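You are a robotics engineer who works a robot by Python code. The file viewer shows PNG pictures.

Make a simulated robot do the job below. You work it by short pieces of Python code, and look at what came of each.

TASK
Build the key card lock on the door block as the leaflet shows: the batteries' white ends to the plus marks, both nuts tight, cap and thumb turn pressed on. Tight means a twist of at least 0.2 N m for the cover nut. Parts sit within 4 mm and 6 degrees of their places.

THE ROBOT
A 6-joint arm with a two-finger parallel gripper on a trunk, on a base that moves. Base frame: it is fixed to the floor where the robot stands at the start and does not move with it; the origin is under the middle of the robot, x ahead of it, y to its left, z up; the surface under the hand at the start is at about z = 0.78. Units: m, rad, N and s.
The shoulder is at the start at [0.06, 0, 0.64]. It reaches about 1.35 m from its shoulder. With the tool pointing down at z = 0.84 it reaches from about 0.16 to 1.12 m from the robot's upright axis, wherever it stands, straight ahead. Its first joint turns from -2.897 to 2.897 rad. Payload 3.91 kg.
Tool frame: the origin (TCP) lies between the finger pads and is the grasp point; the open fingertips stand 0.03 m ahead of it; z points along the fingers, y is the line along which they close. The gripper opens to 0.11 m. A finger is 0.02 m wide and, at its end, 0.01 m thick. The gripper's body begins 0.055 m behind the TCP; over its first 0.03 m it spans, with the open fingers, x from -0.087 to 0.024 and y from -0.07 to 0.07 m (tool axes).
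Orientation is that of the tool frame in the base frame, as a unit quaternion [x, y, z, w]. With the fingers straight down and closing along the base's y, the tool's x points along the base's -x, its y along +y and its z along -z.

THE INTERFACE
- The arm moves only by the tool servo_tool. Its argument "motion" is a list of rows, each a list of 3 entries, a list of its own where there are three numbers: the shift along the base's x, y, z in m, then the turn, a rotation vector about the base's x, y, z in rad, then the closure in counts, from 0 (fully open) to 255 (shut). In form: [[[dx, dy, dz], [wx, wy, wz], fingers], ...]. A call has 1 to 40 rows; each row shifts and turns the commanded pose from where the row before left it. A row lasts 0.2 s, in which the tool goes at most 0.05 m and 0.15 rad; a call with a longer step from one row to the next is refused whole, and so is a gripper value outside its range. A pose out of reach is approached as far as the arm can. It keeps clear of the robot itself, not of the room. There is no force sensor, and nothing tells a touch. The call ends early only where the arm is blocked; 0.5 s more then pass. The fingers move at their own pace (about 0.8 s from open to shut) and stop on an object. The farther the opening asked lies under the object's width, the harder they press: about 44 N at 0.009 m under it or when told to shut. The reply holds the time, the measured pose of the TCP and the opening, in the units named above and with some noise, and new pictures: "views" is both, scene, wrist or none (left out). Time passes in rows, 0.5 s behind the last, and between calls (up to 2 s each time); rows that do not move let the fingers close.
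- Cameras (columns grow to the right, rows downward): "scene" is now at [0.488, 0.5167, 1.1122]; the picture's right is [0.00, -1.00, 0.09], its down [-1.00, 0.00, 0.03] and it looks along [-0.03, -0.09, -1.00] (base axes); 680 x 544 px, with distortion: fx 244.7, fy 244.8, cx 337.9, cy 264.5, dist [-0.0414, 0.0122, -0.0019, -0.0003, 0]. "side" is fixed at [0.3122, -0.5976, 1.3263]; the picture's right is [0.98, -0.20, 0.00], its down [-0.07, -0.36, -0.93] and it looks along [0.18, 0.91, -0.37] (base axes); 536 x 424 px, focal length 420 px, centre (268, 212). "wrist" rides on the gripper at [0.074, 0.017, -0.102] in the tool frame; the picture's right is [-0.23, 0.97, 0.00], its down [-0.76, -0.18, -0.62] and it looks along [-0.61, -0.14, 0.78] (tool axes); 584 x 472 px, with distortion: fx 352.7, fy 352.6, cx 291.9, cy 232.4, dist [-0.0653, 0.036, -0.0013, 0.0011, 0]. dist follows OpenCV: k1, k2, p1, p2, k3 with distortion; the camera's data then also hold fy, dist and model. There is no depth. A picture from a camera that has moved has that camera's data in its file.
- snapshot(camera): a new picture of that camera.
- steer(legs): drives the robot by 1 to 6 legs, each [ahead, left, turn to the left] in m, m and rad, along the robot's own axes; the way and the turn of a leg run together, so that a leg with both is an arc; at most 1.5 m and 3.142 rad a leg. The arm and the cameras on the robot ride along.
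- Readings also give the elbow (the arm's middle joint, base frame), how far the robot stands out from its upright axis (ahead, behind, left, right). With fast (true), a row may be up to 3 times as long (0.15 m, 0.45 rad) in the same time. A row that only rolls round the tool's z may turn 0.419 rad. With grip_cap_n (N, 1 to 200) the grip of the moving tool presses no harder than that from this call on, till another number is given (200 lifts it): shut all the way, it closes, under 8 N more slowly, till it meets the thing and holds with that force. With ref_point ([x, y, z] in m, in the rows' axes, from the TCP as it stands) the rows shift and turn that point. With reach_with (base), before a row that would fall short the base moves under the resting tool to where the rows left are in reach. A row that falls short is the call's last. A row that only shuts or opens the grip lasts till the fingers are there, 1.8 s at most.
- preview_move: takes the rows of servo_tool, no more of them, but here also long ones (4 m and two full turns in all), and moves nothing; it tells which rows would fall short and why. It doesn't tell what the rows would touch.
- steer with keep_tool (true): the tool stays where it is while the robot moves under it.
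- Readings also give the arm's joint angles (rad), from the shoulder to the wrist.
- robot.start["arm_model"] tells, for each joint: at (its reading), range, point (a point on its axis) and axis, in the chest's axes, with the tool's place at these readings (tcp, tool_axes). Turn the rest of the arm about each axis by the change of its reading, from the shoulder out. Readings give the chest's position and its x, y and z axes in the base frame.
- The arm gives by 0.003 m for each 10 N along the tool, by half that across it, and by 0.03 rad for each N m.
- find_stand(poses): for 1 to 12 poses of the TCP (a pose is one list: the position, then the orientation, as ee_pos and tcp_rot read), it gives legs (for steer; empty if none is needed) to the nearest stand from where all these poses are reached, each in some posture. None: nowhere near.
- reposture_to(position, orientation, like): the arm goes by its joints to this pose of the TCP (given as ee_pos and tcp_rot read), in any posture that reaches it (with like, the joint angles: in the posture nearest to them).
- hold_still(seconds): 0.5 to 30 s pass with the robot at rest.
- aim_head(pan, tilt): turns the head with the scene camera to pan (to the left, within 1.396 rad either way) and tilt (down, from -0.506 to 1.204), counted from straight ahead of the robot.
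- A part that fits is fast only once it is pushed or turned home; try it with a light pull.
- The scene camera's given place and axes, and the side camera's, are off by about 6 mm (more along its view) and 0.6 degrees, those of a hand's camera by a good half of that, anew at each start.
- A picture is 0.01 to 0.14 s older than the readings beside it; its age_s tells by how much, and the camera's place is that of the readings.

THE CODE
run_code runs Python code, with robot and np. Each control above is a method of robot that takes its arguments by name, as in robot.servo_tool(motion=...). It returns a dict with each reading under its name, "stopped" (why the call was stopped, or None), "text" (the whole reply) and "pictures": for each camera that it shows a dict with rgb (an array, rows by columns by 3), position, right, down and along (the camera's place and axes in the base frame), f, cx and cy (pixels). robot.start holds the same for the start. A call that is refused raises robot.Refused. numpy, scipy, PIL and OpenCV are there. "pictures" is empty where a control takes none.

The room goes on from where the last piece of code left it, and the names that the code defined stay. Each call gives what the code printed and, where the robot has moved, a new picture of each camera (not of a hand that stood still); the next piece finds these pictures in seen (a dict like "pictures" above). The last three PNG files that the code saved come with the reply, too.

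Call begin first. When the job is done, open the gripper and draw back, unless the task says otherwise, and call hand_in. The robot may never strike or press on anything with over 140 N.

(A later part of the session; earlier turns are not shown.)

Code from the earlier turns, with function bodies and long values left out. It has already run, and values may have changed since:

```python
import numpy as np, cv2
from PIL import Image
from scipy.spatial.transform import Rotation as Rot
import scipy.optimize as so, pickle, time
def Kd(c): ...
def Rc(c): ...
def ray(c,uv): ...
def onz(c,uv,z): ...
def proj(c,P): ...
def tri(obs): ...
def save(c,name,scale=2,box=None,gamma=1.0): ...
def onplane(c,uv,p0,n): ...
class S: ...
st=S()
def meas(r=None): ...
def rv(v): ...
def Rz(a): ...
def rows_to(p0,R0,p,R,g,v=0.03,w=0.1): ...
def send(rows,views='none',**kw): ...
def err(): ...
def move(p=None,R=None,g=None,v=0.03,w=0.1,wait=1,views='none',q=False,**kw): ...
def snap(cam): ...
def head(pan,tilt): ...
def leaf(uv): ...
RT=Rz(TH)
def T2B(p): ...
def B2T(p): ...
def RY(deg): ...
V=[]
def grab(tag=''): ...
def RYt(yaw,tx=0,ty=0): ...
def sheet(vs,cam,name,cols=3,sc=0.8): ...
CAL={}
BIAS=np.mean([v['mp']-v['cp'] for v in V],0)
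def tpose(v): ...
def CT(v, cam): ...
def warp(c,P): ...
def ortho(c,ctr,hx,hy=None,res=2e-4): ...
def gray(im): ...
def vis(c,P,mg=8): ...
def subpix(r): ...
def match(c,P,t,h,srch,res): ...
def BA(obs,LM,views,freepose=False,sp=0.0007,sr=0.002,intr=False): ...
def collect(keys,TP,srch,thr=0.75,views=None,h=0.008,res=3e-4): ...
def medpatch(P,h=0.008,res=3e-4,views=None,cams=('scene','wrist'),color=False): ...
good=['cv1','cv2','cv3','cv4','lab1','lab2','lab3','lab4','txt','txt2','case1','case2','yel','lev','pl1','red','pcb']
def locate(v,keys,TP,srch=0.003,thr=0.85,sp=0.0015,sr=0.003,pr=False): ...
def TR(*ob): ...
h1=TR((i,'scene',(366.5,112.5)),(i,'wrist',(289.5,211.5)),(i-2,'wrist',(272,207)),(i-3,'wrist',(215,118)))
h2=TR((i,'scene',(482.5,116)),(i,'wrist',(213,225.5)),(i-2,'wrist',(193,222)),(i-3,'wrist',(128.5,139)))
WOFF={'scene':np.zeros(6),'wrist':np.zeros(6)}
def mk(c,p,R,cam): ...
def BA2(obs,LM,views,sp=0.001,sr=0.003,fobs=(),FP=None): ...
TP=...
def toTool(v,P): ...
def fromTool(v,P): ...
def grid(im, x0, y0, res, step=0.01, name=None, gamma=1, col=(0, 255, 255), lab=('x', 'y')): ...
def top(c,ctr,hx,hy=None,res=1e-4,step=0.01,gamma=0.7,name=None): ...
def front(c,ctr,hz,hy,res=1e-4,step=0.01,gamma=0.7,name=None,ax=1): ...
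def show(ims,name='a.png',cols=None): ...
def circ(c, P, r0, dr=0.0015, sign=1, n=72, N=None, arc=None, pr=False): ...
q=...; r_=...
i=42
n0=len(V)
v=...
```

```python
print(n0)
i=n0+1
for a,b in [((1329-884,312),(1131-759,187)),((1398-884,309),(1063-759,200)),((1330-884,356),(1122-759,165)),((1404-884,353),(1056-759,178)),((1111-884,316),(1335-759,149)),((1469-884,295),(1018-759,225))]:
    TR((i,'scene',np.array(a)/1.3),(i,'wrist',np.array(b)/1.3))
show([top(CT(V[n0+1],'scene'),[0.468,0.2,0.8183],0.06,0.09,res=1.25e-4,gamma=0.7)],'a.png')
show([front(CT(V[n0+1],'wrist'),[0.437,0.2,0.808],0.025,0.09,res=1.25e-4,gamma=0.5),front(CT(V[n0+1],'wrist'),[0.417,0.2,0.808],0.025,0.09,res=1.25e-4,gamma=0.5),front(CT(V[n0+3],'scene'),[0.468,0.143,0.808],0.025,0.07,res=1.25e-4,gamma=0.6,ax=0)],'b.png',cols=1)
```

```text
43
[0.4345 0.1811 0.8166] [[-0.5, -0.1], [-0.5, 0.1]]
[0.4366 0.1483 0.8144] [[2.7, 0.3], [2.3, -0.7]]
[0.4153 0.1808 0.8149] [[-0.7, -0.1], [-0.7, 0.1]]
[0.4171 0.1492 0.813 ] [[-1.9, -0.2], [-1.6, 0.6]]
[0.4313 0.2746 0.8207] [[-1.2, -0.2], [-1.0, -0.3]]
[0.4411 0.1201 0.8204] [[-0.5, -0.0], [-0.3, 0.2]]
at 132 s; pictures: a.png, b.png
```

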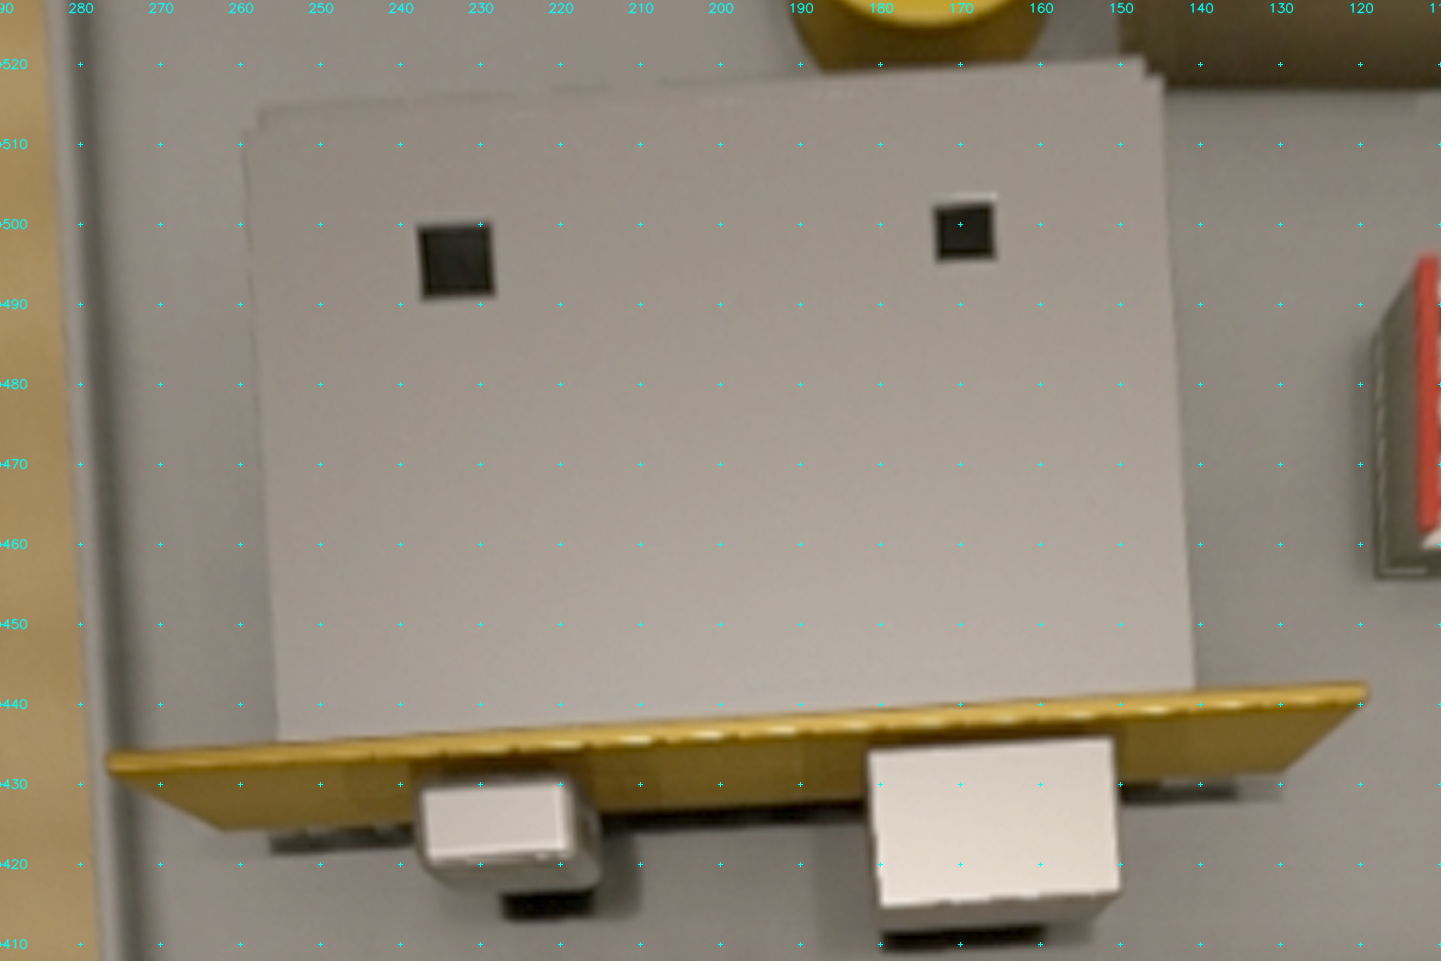

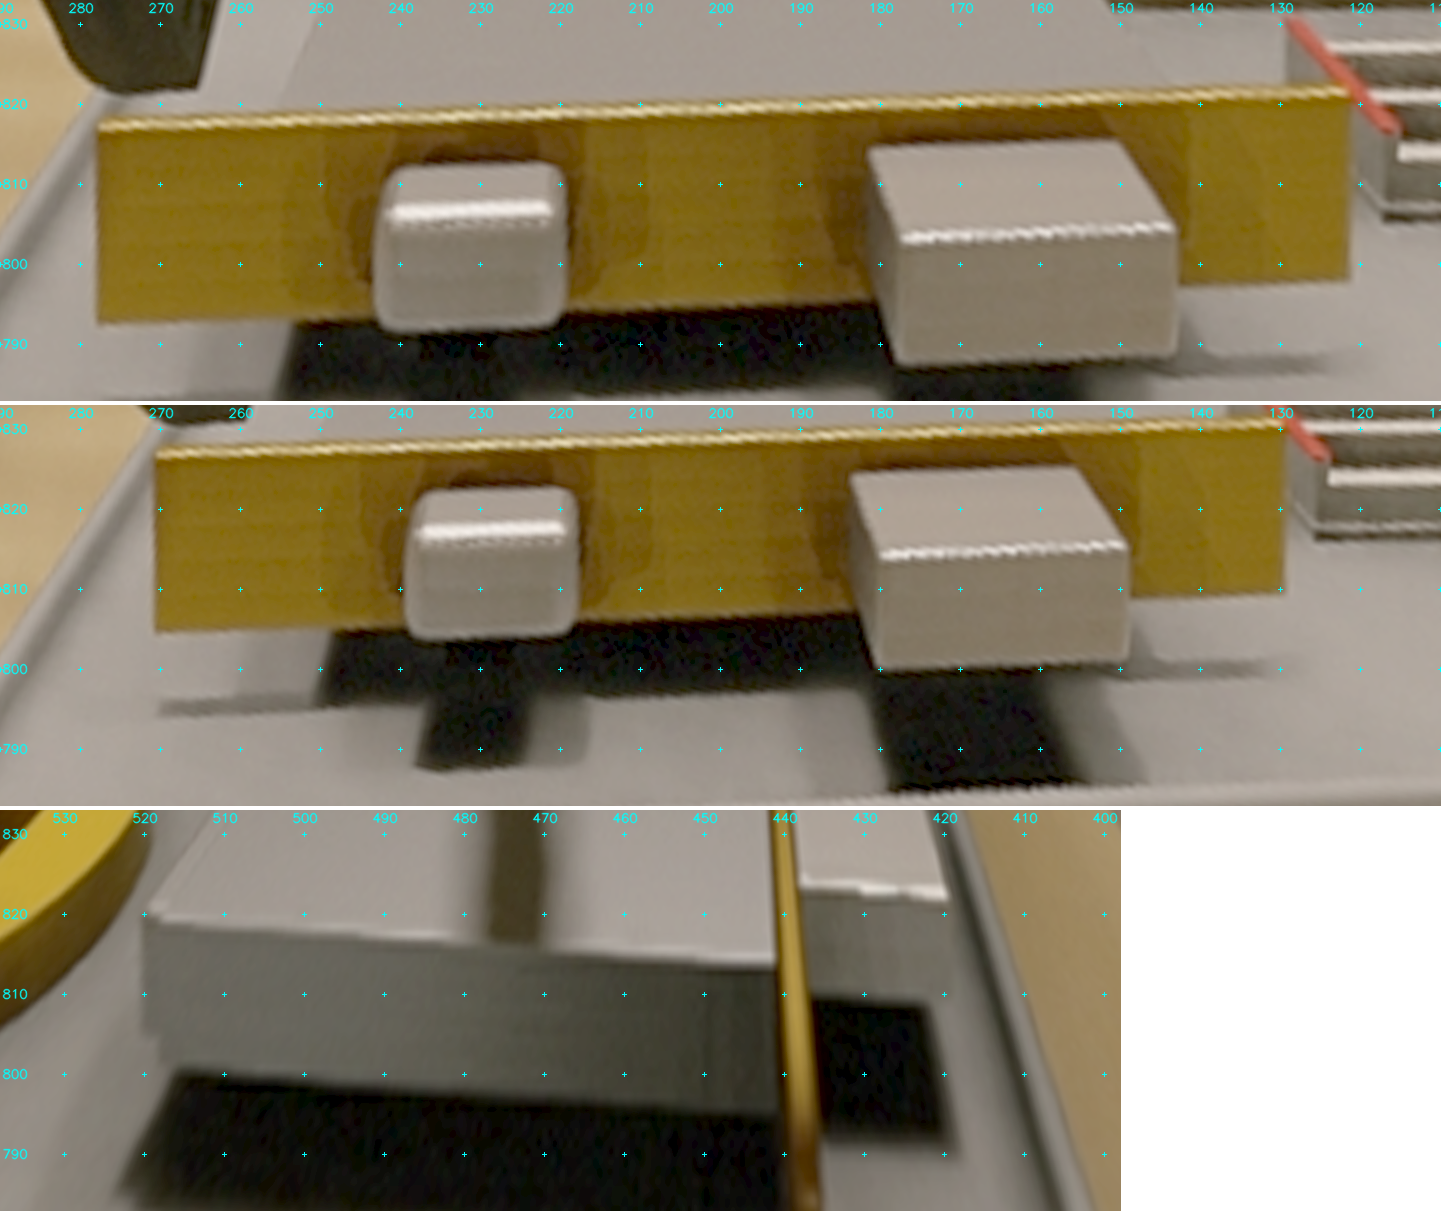

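```python
st.off=np.zeros(3)
def G(w): return int(np.clip(round(255*(1-w/0.11)),0,255))
def goT(p=None,R=None,w=None,g=None,**kw):
    if w is not None: g=G(w)
    if 'ws' in kw: kw['w']=kw.pop('ws')
    q=kw.pop('q',False)
    out=move(None if p is None else T2B(np.array(p,float)-st.off)-BIAS,R,g,q=True,**kw)
    if not q:
        e=err(); print('t',out['t'],'cmd',np.round(here()*1e3,1),'meas',np.round(B2T(out['ee_pos'])*1e3,1),'deg',np.round(np.degrees(B2T(e[1])),2),'w',out['grip_width'])
    return out
def here(): return B2T(st.p+BIAS)+st.off
def relT(d,**kw): return goT(here()+np.array(d,float),**kw)
def look(tag='',keys=None,setoff=True):
    v=grab(tag)
    if keys:
        x=locate(v,keys,TP,pr=True)
        if x is not None and setoff: st.off=B2T(x[:3])
    else:
        v['p']=st.p+BIAS+T2B(st.off); v['R']=st.R.copy()
    return v
goT([0.44,0.15,0.92],RY(-45),wait=0,q=True)
goT([0.4255,0.165,0.90],RY(3.2),w=0.046,wait=0)
goT([0.4255,0.165,0.862],wait=2,v=0.015)
v=look('hover',good)
def marks(v,pts,cam,scale=2,box=None,gamma=0.7,lines=()):
    c=CT(v,cam); im=c['rgb']; H,W=im.shape[:2]; box=box or (0,0,W,H)
    box=(max(0,box[0]),max(0,box[1]),min(W,box[2]),min(H,box[3]))
    im=(255*(im[box[1]:box[3],box[0]:box[2]]/255.)**gamma).astype(np.uint8)
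    im=cv2.resize(im,None,fx=scale,fy=scale,interpolation=cv2.INTER_CUBIC)
    f=lambda P:(np.atleast_2d(proj(c,P))-box[:2]+0.5)*scale-0.5
    for P in pts:
        u=f(P)[0]; cv2.drawMarker(im,(int(round(u[0])),int(round(u[1]))),(0,255,0),cv2.MARKER_CROSS,9,1)
    for j,L in enumerate(lines):
        L=np.array(L,float); L=np.vstack([np.linspace(L[k],L[k+1],8) for k in range(len(L)-1)])
        cv2.polylines(im,[np.round(f(L)*16).astype(np.int32)],False,[(0,255,0),(255,0,255),(0,255,255),(255,255,0)][j%4],1,cv2.LINE_AA,4)
    return im
def rect(c,hx,hy,yaw=0):
    return np.array(c)+np.array([[hx,hy,0],[hx,-hy,0],[-hx,-hy,0],[-hx,hy,0],[hx,hy,0]])@Rz(np.radians(yaw)).T
def ring(c,r,n=24): 
    a=np.linspace(0,2*np.pi,n+1); return np.array(c)+r*np.c_[np.cos(a),np.sin(a),0*a]
L=[rect([0.4262,0.165,0.815],0.01,0.015,3.2)]
show([marks(v,[],'scene',2,(100,150,580,500),lines=L),marks(v,[],'wrist',2,(100,0,500,300),lines=L)])
```

```text
t 136.6 cmd [425.5 165.  900. ] meas [425.8 165.1 902.8] deg [0.13 0.22 0.09] w 0.0464
t 137.6 cmd [425.5 165.  862. ] meas [423.6 164.2 864.5] deg [ 0.02  0.23 -0.03] w 0.0464
n 2 res 0.07 dp [-1.11 -1.75  3.01] dr [-0.02 -0.02  0.38]
at 138 s; pictures: scene, wrist, side, a.png
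```

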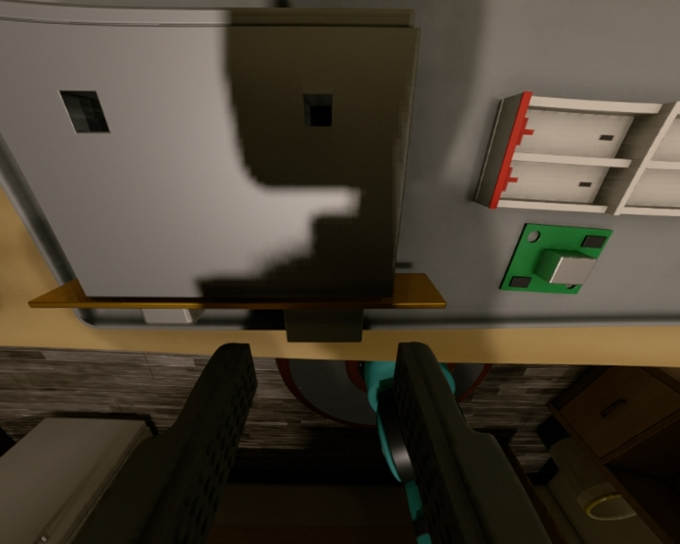

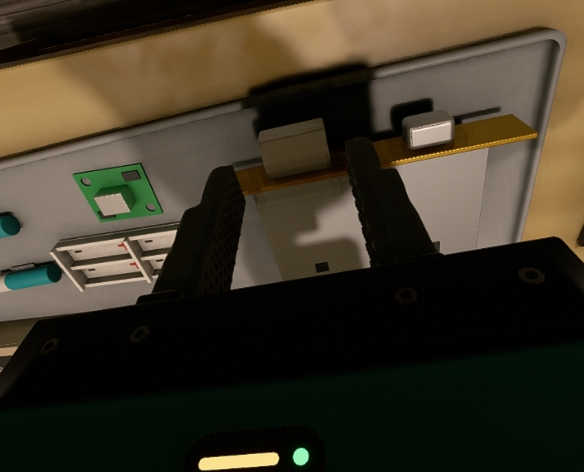

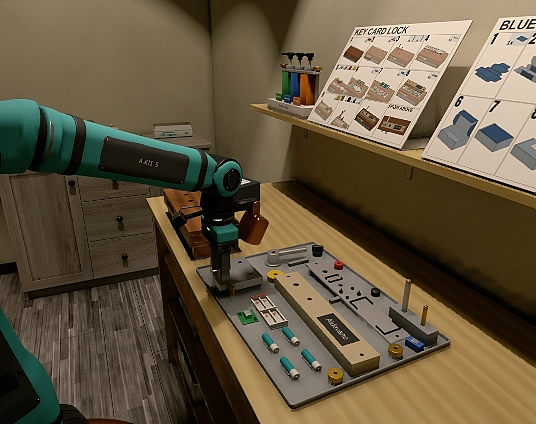

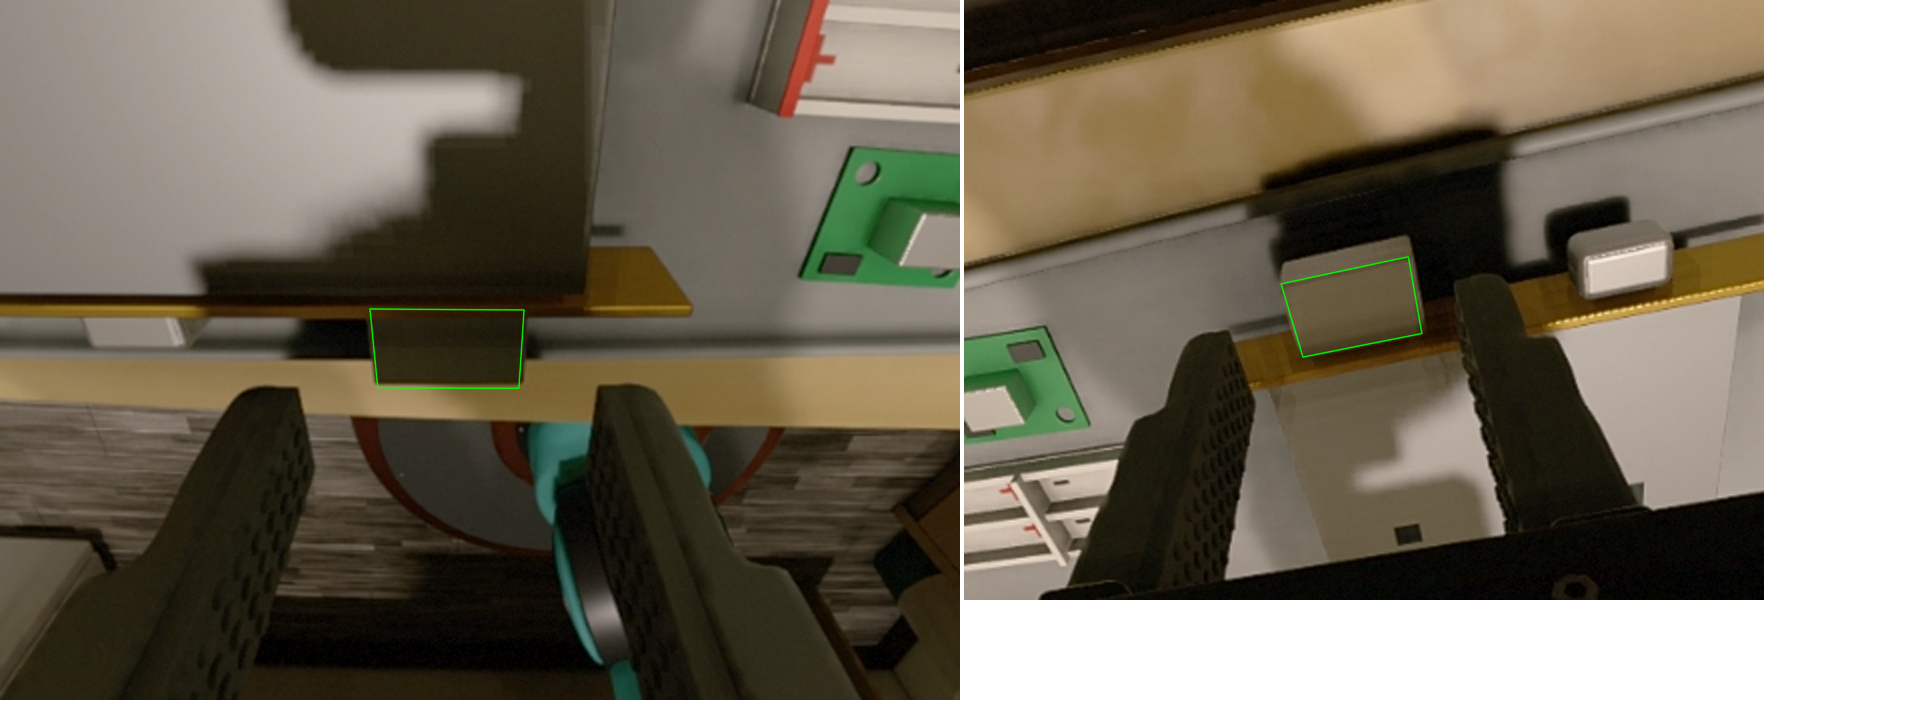

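```python
goT([0.4247,0.165,0.8245],wait=2,v=0.008)
v0=look('pre')
goT(g=255,wait=3)
v1=look('held')
relT([0,0,0.03],v=0.006,wait=2)
v2=look('lift')
show([marks(v,[],cam,1.3,(0,0,680,470) if cam=='scene' else (0,0,584,330)) for v in [v0,v1,v2] for cam in ['scene','wrist']],cols=2)
```

```text
t 139.4 cmd [424.7 165.  824.5] meas [425.6 167.3 825.4] deg [ 0.02  0.23 -0.03] w 0.0464
t 141.1 cmd [424.7 165.  824.5] meas [425.3 167.3 825.5] deg [-0.09  0.35 -0.14] w 0.0315
t 142.9 cmd [424.7 165.  854.5] meas [424.2 167.1 853.5] deg [0.12 0.11 0.09] w 0.0315
at 143 s; pictures: scene, wrist, side, a.png
```

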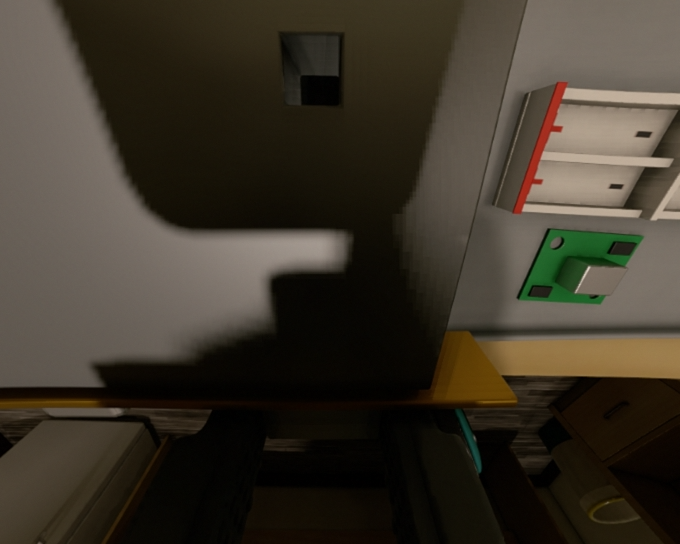

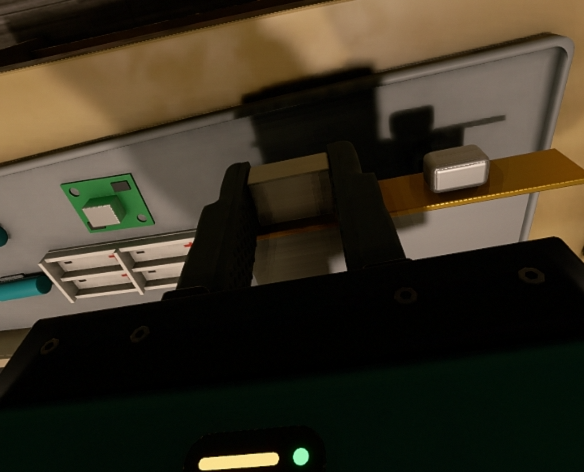

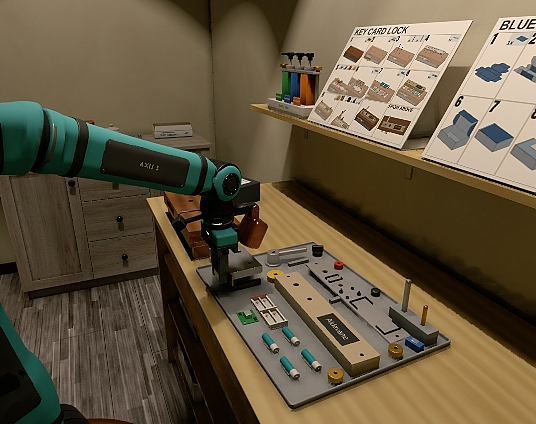

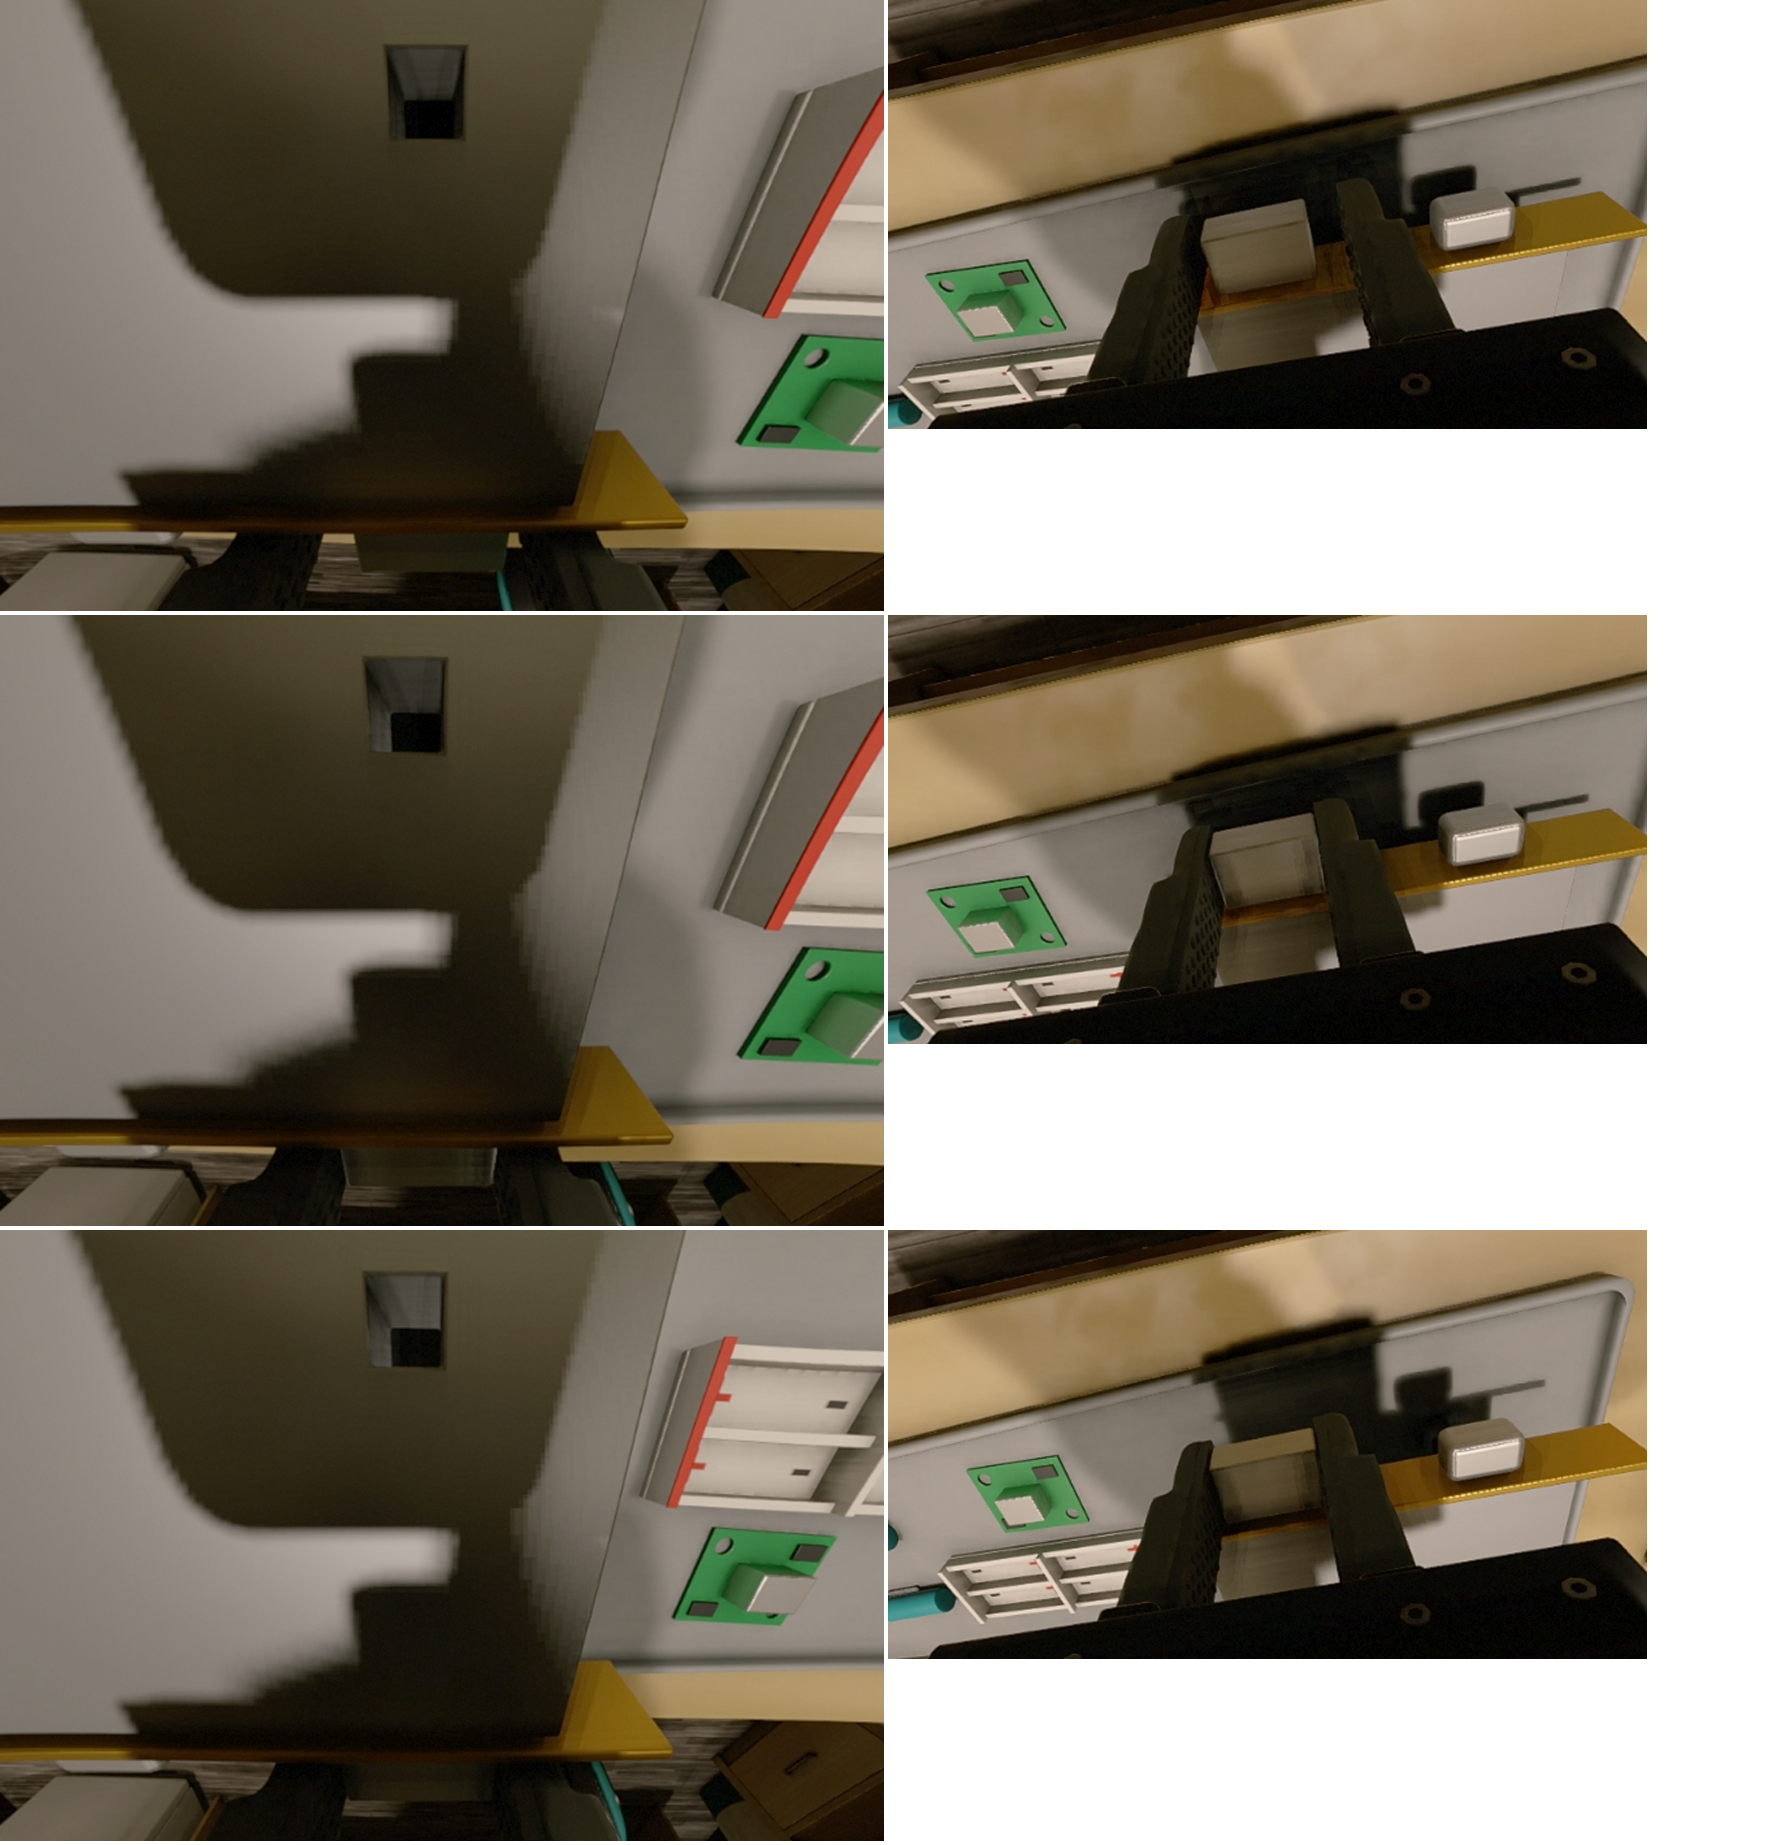

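```python
def dens(L,step=0.001,trim=0.15):
    L=np.array(L,float); P=[];Tn=[]
    for a,b in zip(L[:-1],L[1:]):
        n=max(1,min(25,int(np.linalg.norm(b-a)/step)))
        for t in ([0.5] if n==1 else np.linspace(trim,1-trim,n)): P.append(a+(b-a)*t); Tn.append((b-a)/np.linalg.norm(b-a))
    return np.array(P),np.array(Tn)
def fit(model,x0,sig,srch=(6,3,2),pr=True,mingr=0.02,sq=True):
    # model(x) -> list of (camera, polyline); returns x.  srch in px
    x=np.array(x0,float); x0=x.copy(); sig=np.array(sig,float)
    m0=model(x); ns=[[max(1,min(25,int(np.linalg.norm(np.array(b)-a)/0.0007))) for a,b in zip(L[:-1],L[1:])] for c,L in m0]
    W=[]
    for n_,(c,L) in zip(ns,m0):
        w=[]; d=[]
        for j,n in enumerate(n_):
            for t in ([0.5] if n==1 else np.linspace(0.12,0.88,n)):
                a=np.zeros(len(L)); a[j]=1-t; a[j+1]=t; w.append(a); a=np.zeros(len(L)); a[j]=-1; a[j+1]=1; d.append(a)
        W.append((np.array(w),np.array(d)))
    for sr in srch:
        tg=[]
        for (c,L),(w,d) in zip(model(x),W):
            P=w@L; Tn=d@L; Tn/=np.linalg.norm(Tn,axis=1,keepdims=True); uv=proj(c,P); t=proj(c,P+1e-4*Tn)-uv; t/=np.linalg.norm(t,axis=1,keepdims=True)+1e-12
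            nn=np.c_[-t[:,1],t[:,0]]; ss=np.arange(-sr-1,sr+1.01,0.25); H,Wd=c['rgb'].shape[:2]
            im=c['rgb'].astype(np.float32); acc=0
            for o in (-1,0,1):
                q=(uv[:,None]+nn[:,None]*ss[None,:,None]+o*t[:,None]).astype(np.float32); acc=acc+cv2.remap(im,q[...,0],q[...,1],cv2.INTER_CUBIC)
            acc/=3; g=np.linalg.norm(acc[:,8:]-acc[:,:-8],axis=2)*0.3+np.linalg.norm(acc[:,6:-2]-acc[:,2:-6],axis=2); g/=(acc.mean((1,2))[:,None]+15)
            s2=ss[4:-4]; j=(g*np.exp(-0.5*(s2/(1.3*sr))**2)).argmax(1); ok=(g[np.arange(len(j)),j]>mingr)&(j>0)&(j<len(s2)-1)&(uv[:,0]>3)&(uv[:,0]<Wd-4)&(uv[:,1]>3)&(uv[:,1]<H-4)
            tg.append((uv+nn*s2[j][:,None],nn,ok))
        def res(y):
            xx=x0+y*sig
            out=[(((proj(c,w@L)-u)*nn).sum(1)[ok])/0.6 for (c,L),(w,d),(u,nn,ok) in zip(model(xx),W,tg)]
            return np.r_[np.concatenate(out),y]
        nd=len(x0)
        def loss(z):
            r=np.array([np.log1p(z),1/(1+z),-1/(1+z)**2]); r[:,-nd:]=[z[-nd:],np.ones(nd),np.zeros(nd)]; return r
        sol=so.least_squares(res,(x-x0)/sig,loss=loss); x=x0+sol.x*sig
    e=abs(sol.fun[:-nd])*0.6
    if pr: print('fit n',len(e),'med px',np.round(np.median(e),2),'inl',np.round((e<0.7).mean(),2),'x',np.round(x,4))
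    return x
def draw(v,cam,m,scale=2,box=None,gamma=0.7):
    Ls=[L for c,L in m if c['cam']==cam]
    if box=='auto':
        uv=np.vstack([proj(CT(v,cam),L) for L in Ls]); lo=uv.min(0)-25; hi=uv.max(0)+25; box=tuple(int(a) for a in np.r_[lo,hi])
        H,W=v[cam]['rgb'].shape[:2]; box=(max(0,box[0]),max(0,box[1]),min(W,box[2]),min(H,box[3]))
        scale=min(scale,900/(box[2]-box[0]),800/(box[3]-box[1]))
    return marks(v,[],cam,scale,box,gamma,Ls)
def xf(L,x):  # x: pos(3), rotvec in degrees(3)
    return np.array(L,float)@rv(np.radians(x[3:6])).T+x[:3]
# the case on the tray, from earlier views
def case_lines(x,d):
    hw,fb,nose,th=d
    return dict(h1=xf(rect([0,0.032,0],0.0047,0.0047),x),h2=xf(rect([0,-0.032,0],0.0037,0.0037),x),
      r=xf([[fb+0.004,-hw,0],[nose,-hw,0]],x),l=xf([[fb+0.004,hw,0],[nose,hw,0]],x),n=xf([[nose,hw,0],[nose,-hw,0]],x))
v=V[44]; cs,cw=CT(v,'scene'),CT(v,'wrist'); c2=CT(V[43],'scene'); c3=CT(V[43],'wrist')
def m(x):
    D=case_lines(np.r_[x[:3],0,0,x[3]],(x[4],-0.06,x[5],0.018)); return [(c,D[k]) for c in (cs,c2,c3) for k in ['h1','h2','r','l']]+[(c2,D['n'])]
xc=fit(m,[0.4973,0.2012,0.8183,3.2,0.0573,0.017],[.002,.002,.002,1,.001,.002])
p,R=tpose(v2); print(B2T(p))
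cs,cw=CT(v2,'scene'),CT(v2,'wrist')
def m2(x):
    D=case_lines(x,(xc[4],-0.06,xc[5],0.018)); return [(cs,D['h2']),(cs,D['r'])]
x2=fit(m2,[0.4973,0.2012,0.8483,0,0,3.2],[.002,.002,.002,.05,.3,.5],srch=(12,6,3))
show([draw(v2,'scene',m2(x2),2),draw(V[43],'scene',m(xc)[4:8]+m(xc)[-1:],2,'auto')])
```

```text
fit n 451 med px 0.25 inl 0.9 x [0.4981 0.2015 0.8173 3.1606 0.0577 0.0179]
[0.4247 0.165  0.8545]
fit n 64 med px 0.28 inl 0.59 x [ 0.4978  0.2003  0.8474  0.0031 -0.3311  2.8181]
at 143 s; pictures: none, as the robot has not moved
```

View /workdir/runs/start0/a.png

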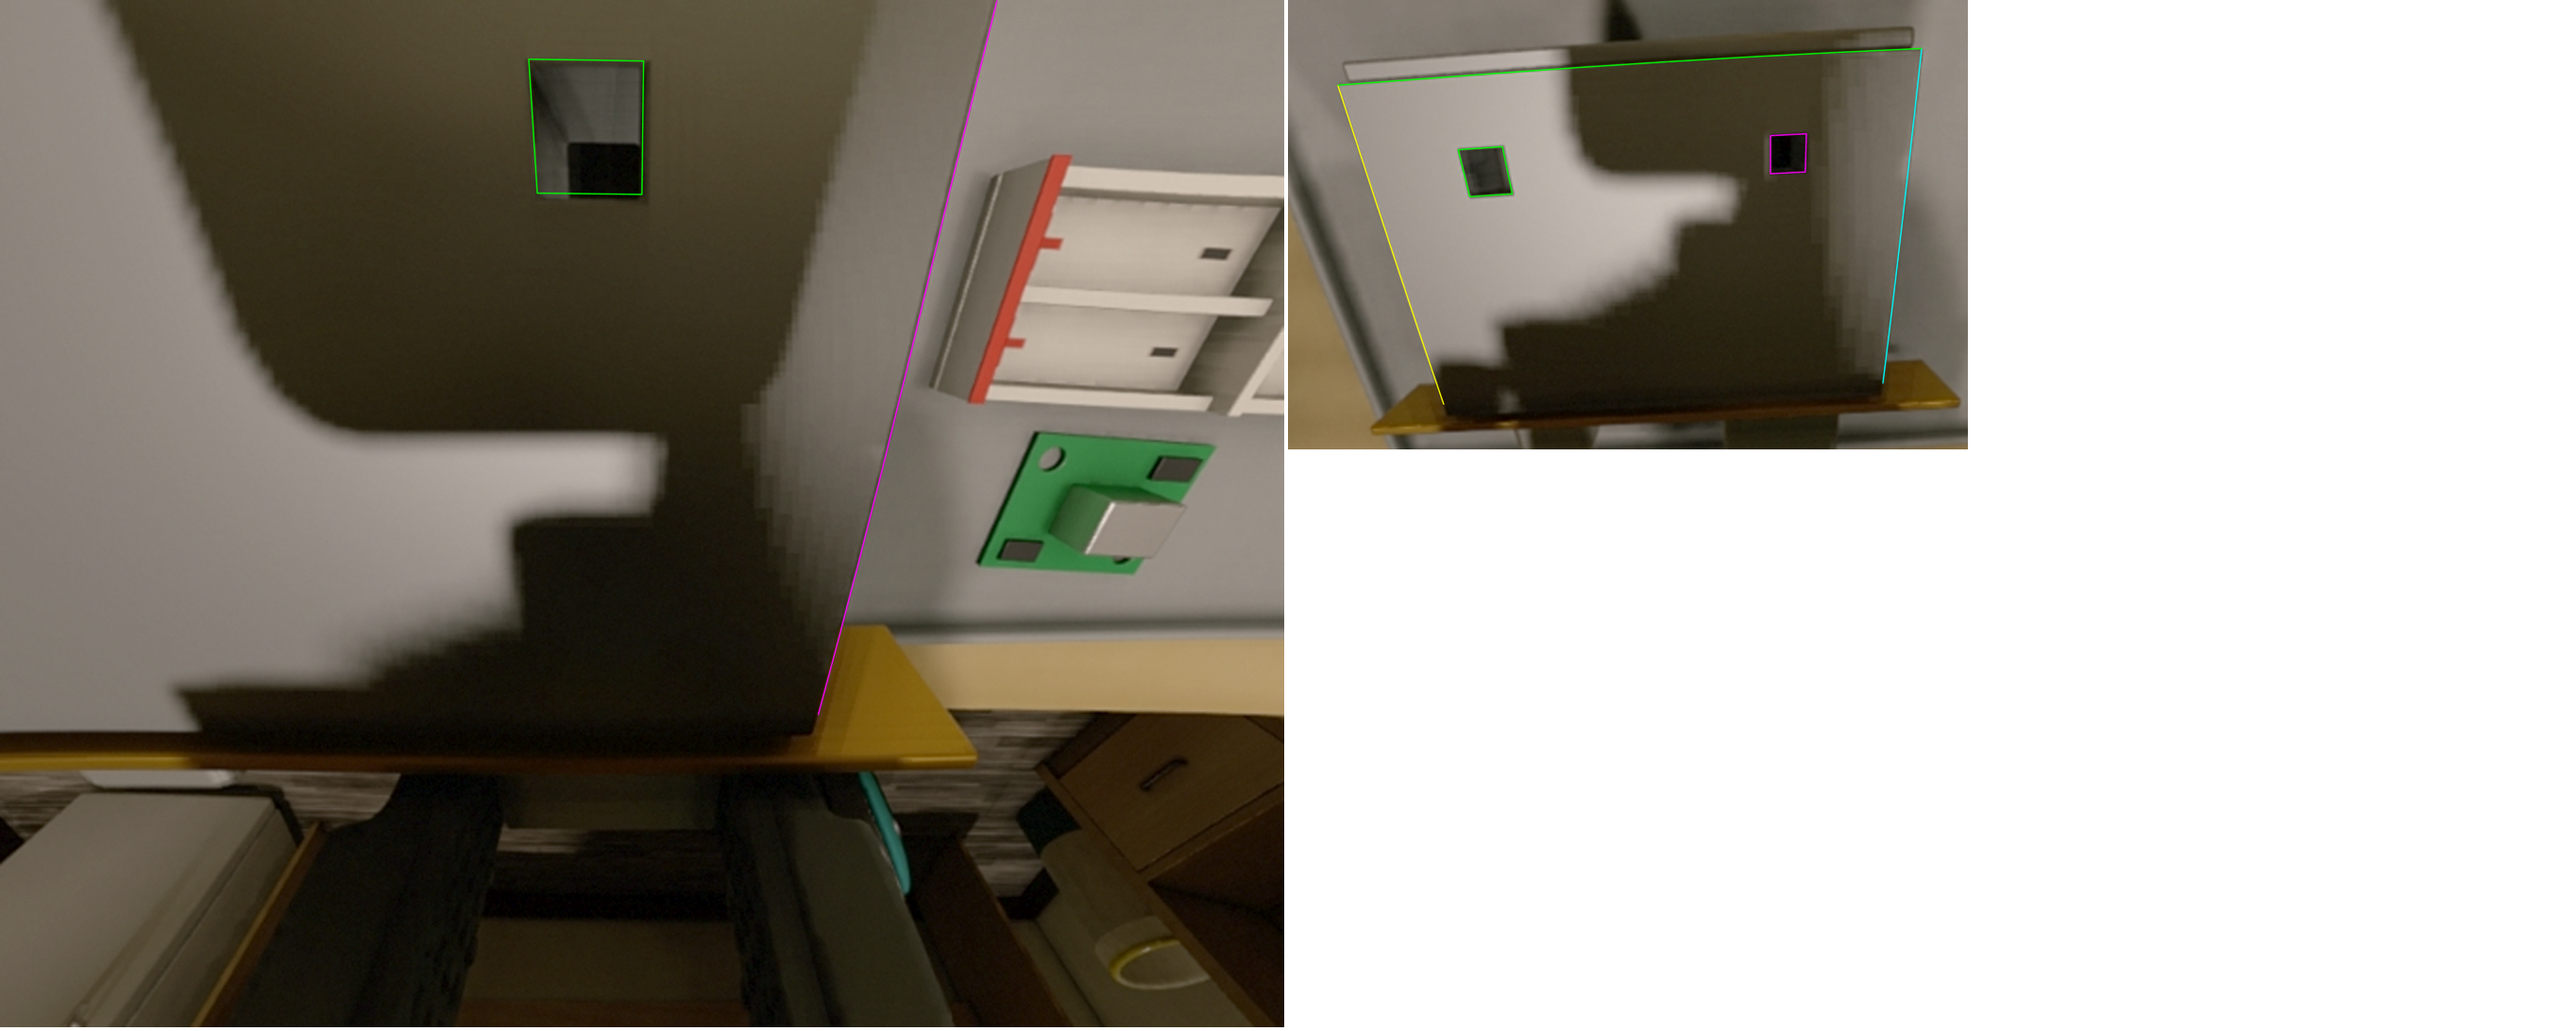

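```python
def show(ims,name='a.png',cols=None,maxw=1900):
    cols=cols or len(ims); H=max(i.shape[0] for i in ims); rows=[]
    for i in range(0,len(ims),cols):
        r_=ims[i:i+cols]; H=max(a.shape[0] for a in r_)
        rows.append(np.hstack([np.pad(a,((0,H-a.shape[0]+4),(0,4),(0,0)),constant_values=255) for a in r_]))
    W=max(a.shape[1] for a in rows); im=np.vstack([np.pad(a,((0,0),(0,W-a.shape[1]),(0,0)),constant_values=255) for a in rows])
    f=min(1,maxw/max(im.shape[:2]))
    if f<1: im=cv2.resize(im,None,fx=f,fy=f,interpolation=cv2.INTER_AREA)
    Image.fromarray(im).save(name)
PIV=np.array([-0.085,0,-0.131])
def mk(c,p,R,cam):
    t,Rm=CAL[cam]; w=WOFF[cam]
    if cam=='scene' and abs(c.get('tilt',0.45)-0.45)>0.01:
        A=rv([0,c['tilt']-0.45,0]); t=PIV+A@(t-PIV); Rm=A@Rm
    Rw=RT.T@rv(w[3:])@R@Rm
    d=dict(c); d['position']=RT.T@(p+R@t+w[:3]); d['right'],d['down'],d['along']=Rw.T; d['cam']=cam
    return d
_grab=grab
def grab(tag=''):
    v=_grab(tag); v['scene']['tilt']=v['head'][1]; return v
side_im=seen['side']['rgb']
def toolpose_of(v,x):
    p,R=tpose(v); return toTool(v,x[:3]),R.T@RT@rv(np.radians(x[3:6]))
def fromtool_pose(v,g):
    p,R=tpose(v); return np.r_[fromTool(v,g[0]),np.degrees(Rot.from_matrix(RT.T@R@g[1]).as_rotvec())]
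gcase=toolpose_of(v2,x2); print(gcase)
relT([0,0,0.11],v=0.02,wait=0)
goT([0.33,0.30,0.97],RY(0),v=0.025,wait=0)
st.off=np.zeros(3)
goT([0.27,0.584,0.95],RY(0),v=0.025,wait=0)
goT([0.27,0.584,0.90],v=0.01,wait=2)
va=look('door0')
head(0,0.0); vb=look('door1')
DOOR=np.array([0.460,0.616,0.867])
def door_lines(x):
    return dict(h1=xf(ring([0,0.032,0],0.008),x),h2=xf(ring([0,-0.032,0],0.008),x),edge=xf([[-0.06,0.11,0],[-0.06,0.04,0],[-0.06,-0.03,0],[-0.06,-0.1,0]],x),
      pocket=xf([[-0.06,0.059,-0.0125],[-0.06,-0.059,-0.0125],[-0.06,-0.059,-0.0325],[-0.06,0.059,-0.0325],[-0.06,0.059,-0.0125]],x))
xd=np.r_[DOOR,0,0,-0.2]
Ls=list(door_lines(xd).values())+list(case_lines(fromtool_pose(vb,gcase),(xc[4],-0.06,xc[5],0.018)).values())
show([marks(vb,[],'scene',1.7,lines=Ls,gamma=0.5),cv2.resize(side_im[170:310,160:320],None,fx=4.5,fy=4.5,interpolation=cv2.INTER_CUBIC)])
```

```text
(array([-0.075 ,  0.0312,  0.0071]), array([[-1.    , -0.0067,  0.0058],
       [-0.0067,  1.    ,  0.0001],
       [-0.0058,  0.0001, -1.    ]]))
t 145.0 cmd [424.7 165.  964.5] meas [423.9 166.5 963.3] deg [ 0.25  0.21 -0.03] w 0.0315
t 146.9 cmd [330. 300. 970.] meas [330.2 301.4 970.9] deg [ 0.33 -0.15  0.17] w 0.0315
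t 150.0 cmd [270. 584. 950.] meas [269.5 585.1 952.5] deg [ 0.22 -0.14  0.17] w 0.0315
t 151.4 cmd [270. 584. 900.] meas [270.1 584.3 903.7] deg [ 0.22 -0.14  0.17] w 0.0315
at 153 s; pictures: scene, wrist, side, a.png
```

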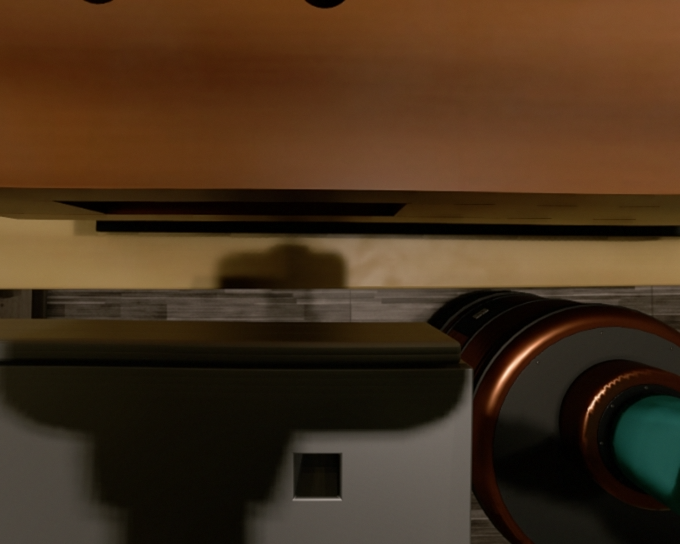

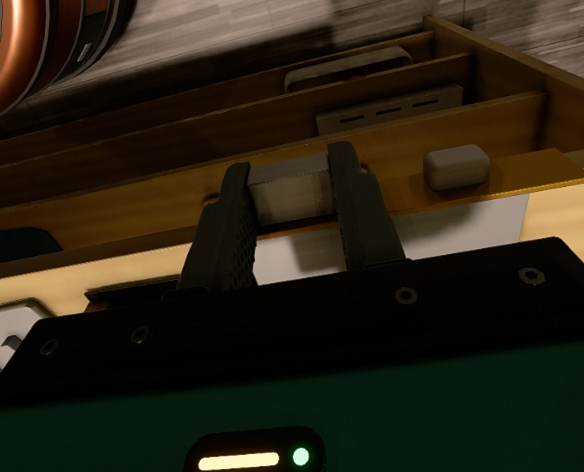

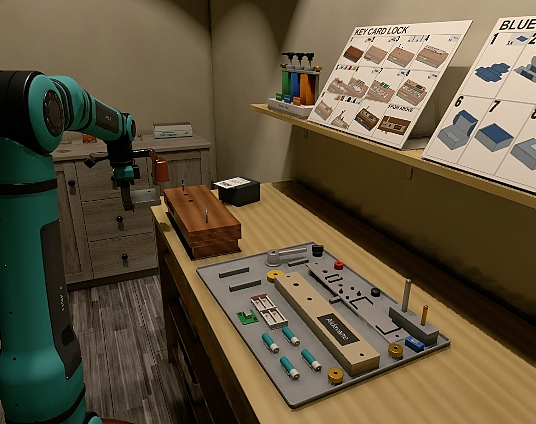

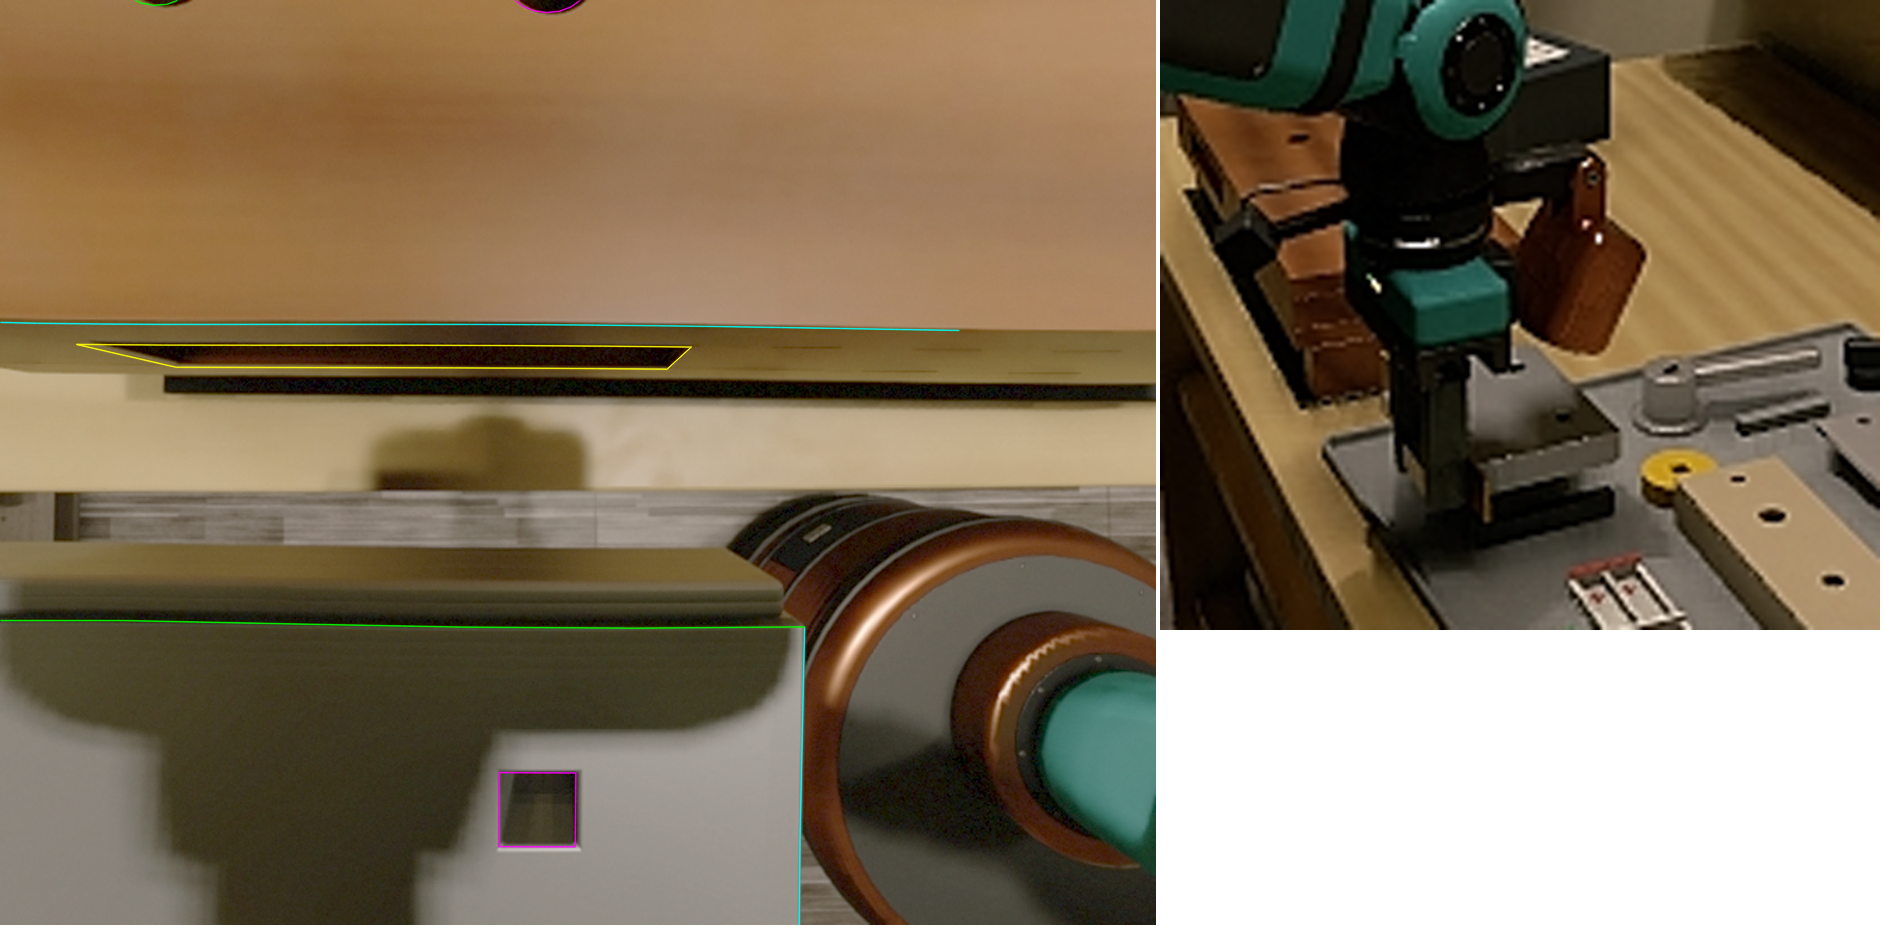

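```python
def fit_door(v,keys=('edge','pocket','h1','h2'),cams=('scene',),sig=(.002,.002,.002,.2,.2,.3),srch=(8,4,2),x0=None):
    cc=[CT(v,cam) for cam in cams]
    m=lambda x:[(c,door_lines(x)[k]) for c in cc for k in keys]
    x=fit(m,xd if x0 is None else x0,sig,srch=srch); return x,m(x)
x,mm=fit_door(vb); ims=[draw(vb,'scene',mm,1.3,(0,0,680,400),0.5)]
for z in [0.882,0.870,0.861]:
    goT([0.27,0.584,z],v=0.006,wait=2); v=look(); x,mm=fit_door(v,keys=('edge','pocket'),x0=x); ims.append(draw(v,'scene',mm,1.3,(0,0,680,400),0.5))
show(ims,cols=2)
```

```text
fit n 167 med px 0.02 inl 1.0 x [ 0.4608  0.6153  0.866  -0.1451  0.167  -0.409 ]
t 154.6 cmd [270. 584. 882.] meas [269.4 587.3 883.9] deg [ 0.22 -0.14  0.17] w 0.0315
fit n 143 med px 0.05 inl 1.0 x [ 0.4614  0.6144  0.8659 -0.2556  0.3802 -0.4575]
t 155.7 cmd [270. 584. 870.] meas [268.9 586.3 871.2] deg [ 0.22 -0.14  0.17] w 0.0315
fit n 109 med px 0.22 inl 0.99 x [ 0.4612  0.6154  0.8676 -0.2935  0.173  -0.5174]
t 156.9 cmd [270. 584. 861.] meas [270.9 585.6 862.2] deg [ 0.22 -0.14  0.17] w 0.0315
fit n 77 med px 0.23 inl 0.82 x [ 0.4582  0.6173  0.8709 -0.3882  0.2479 -0.5023]
at 157 s; pictures: scene, wrist, side, a.png
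```

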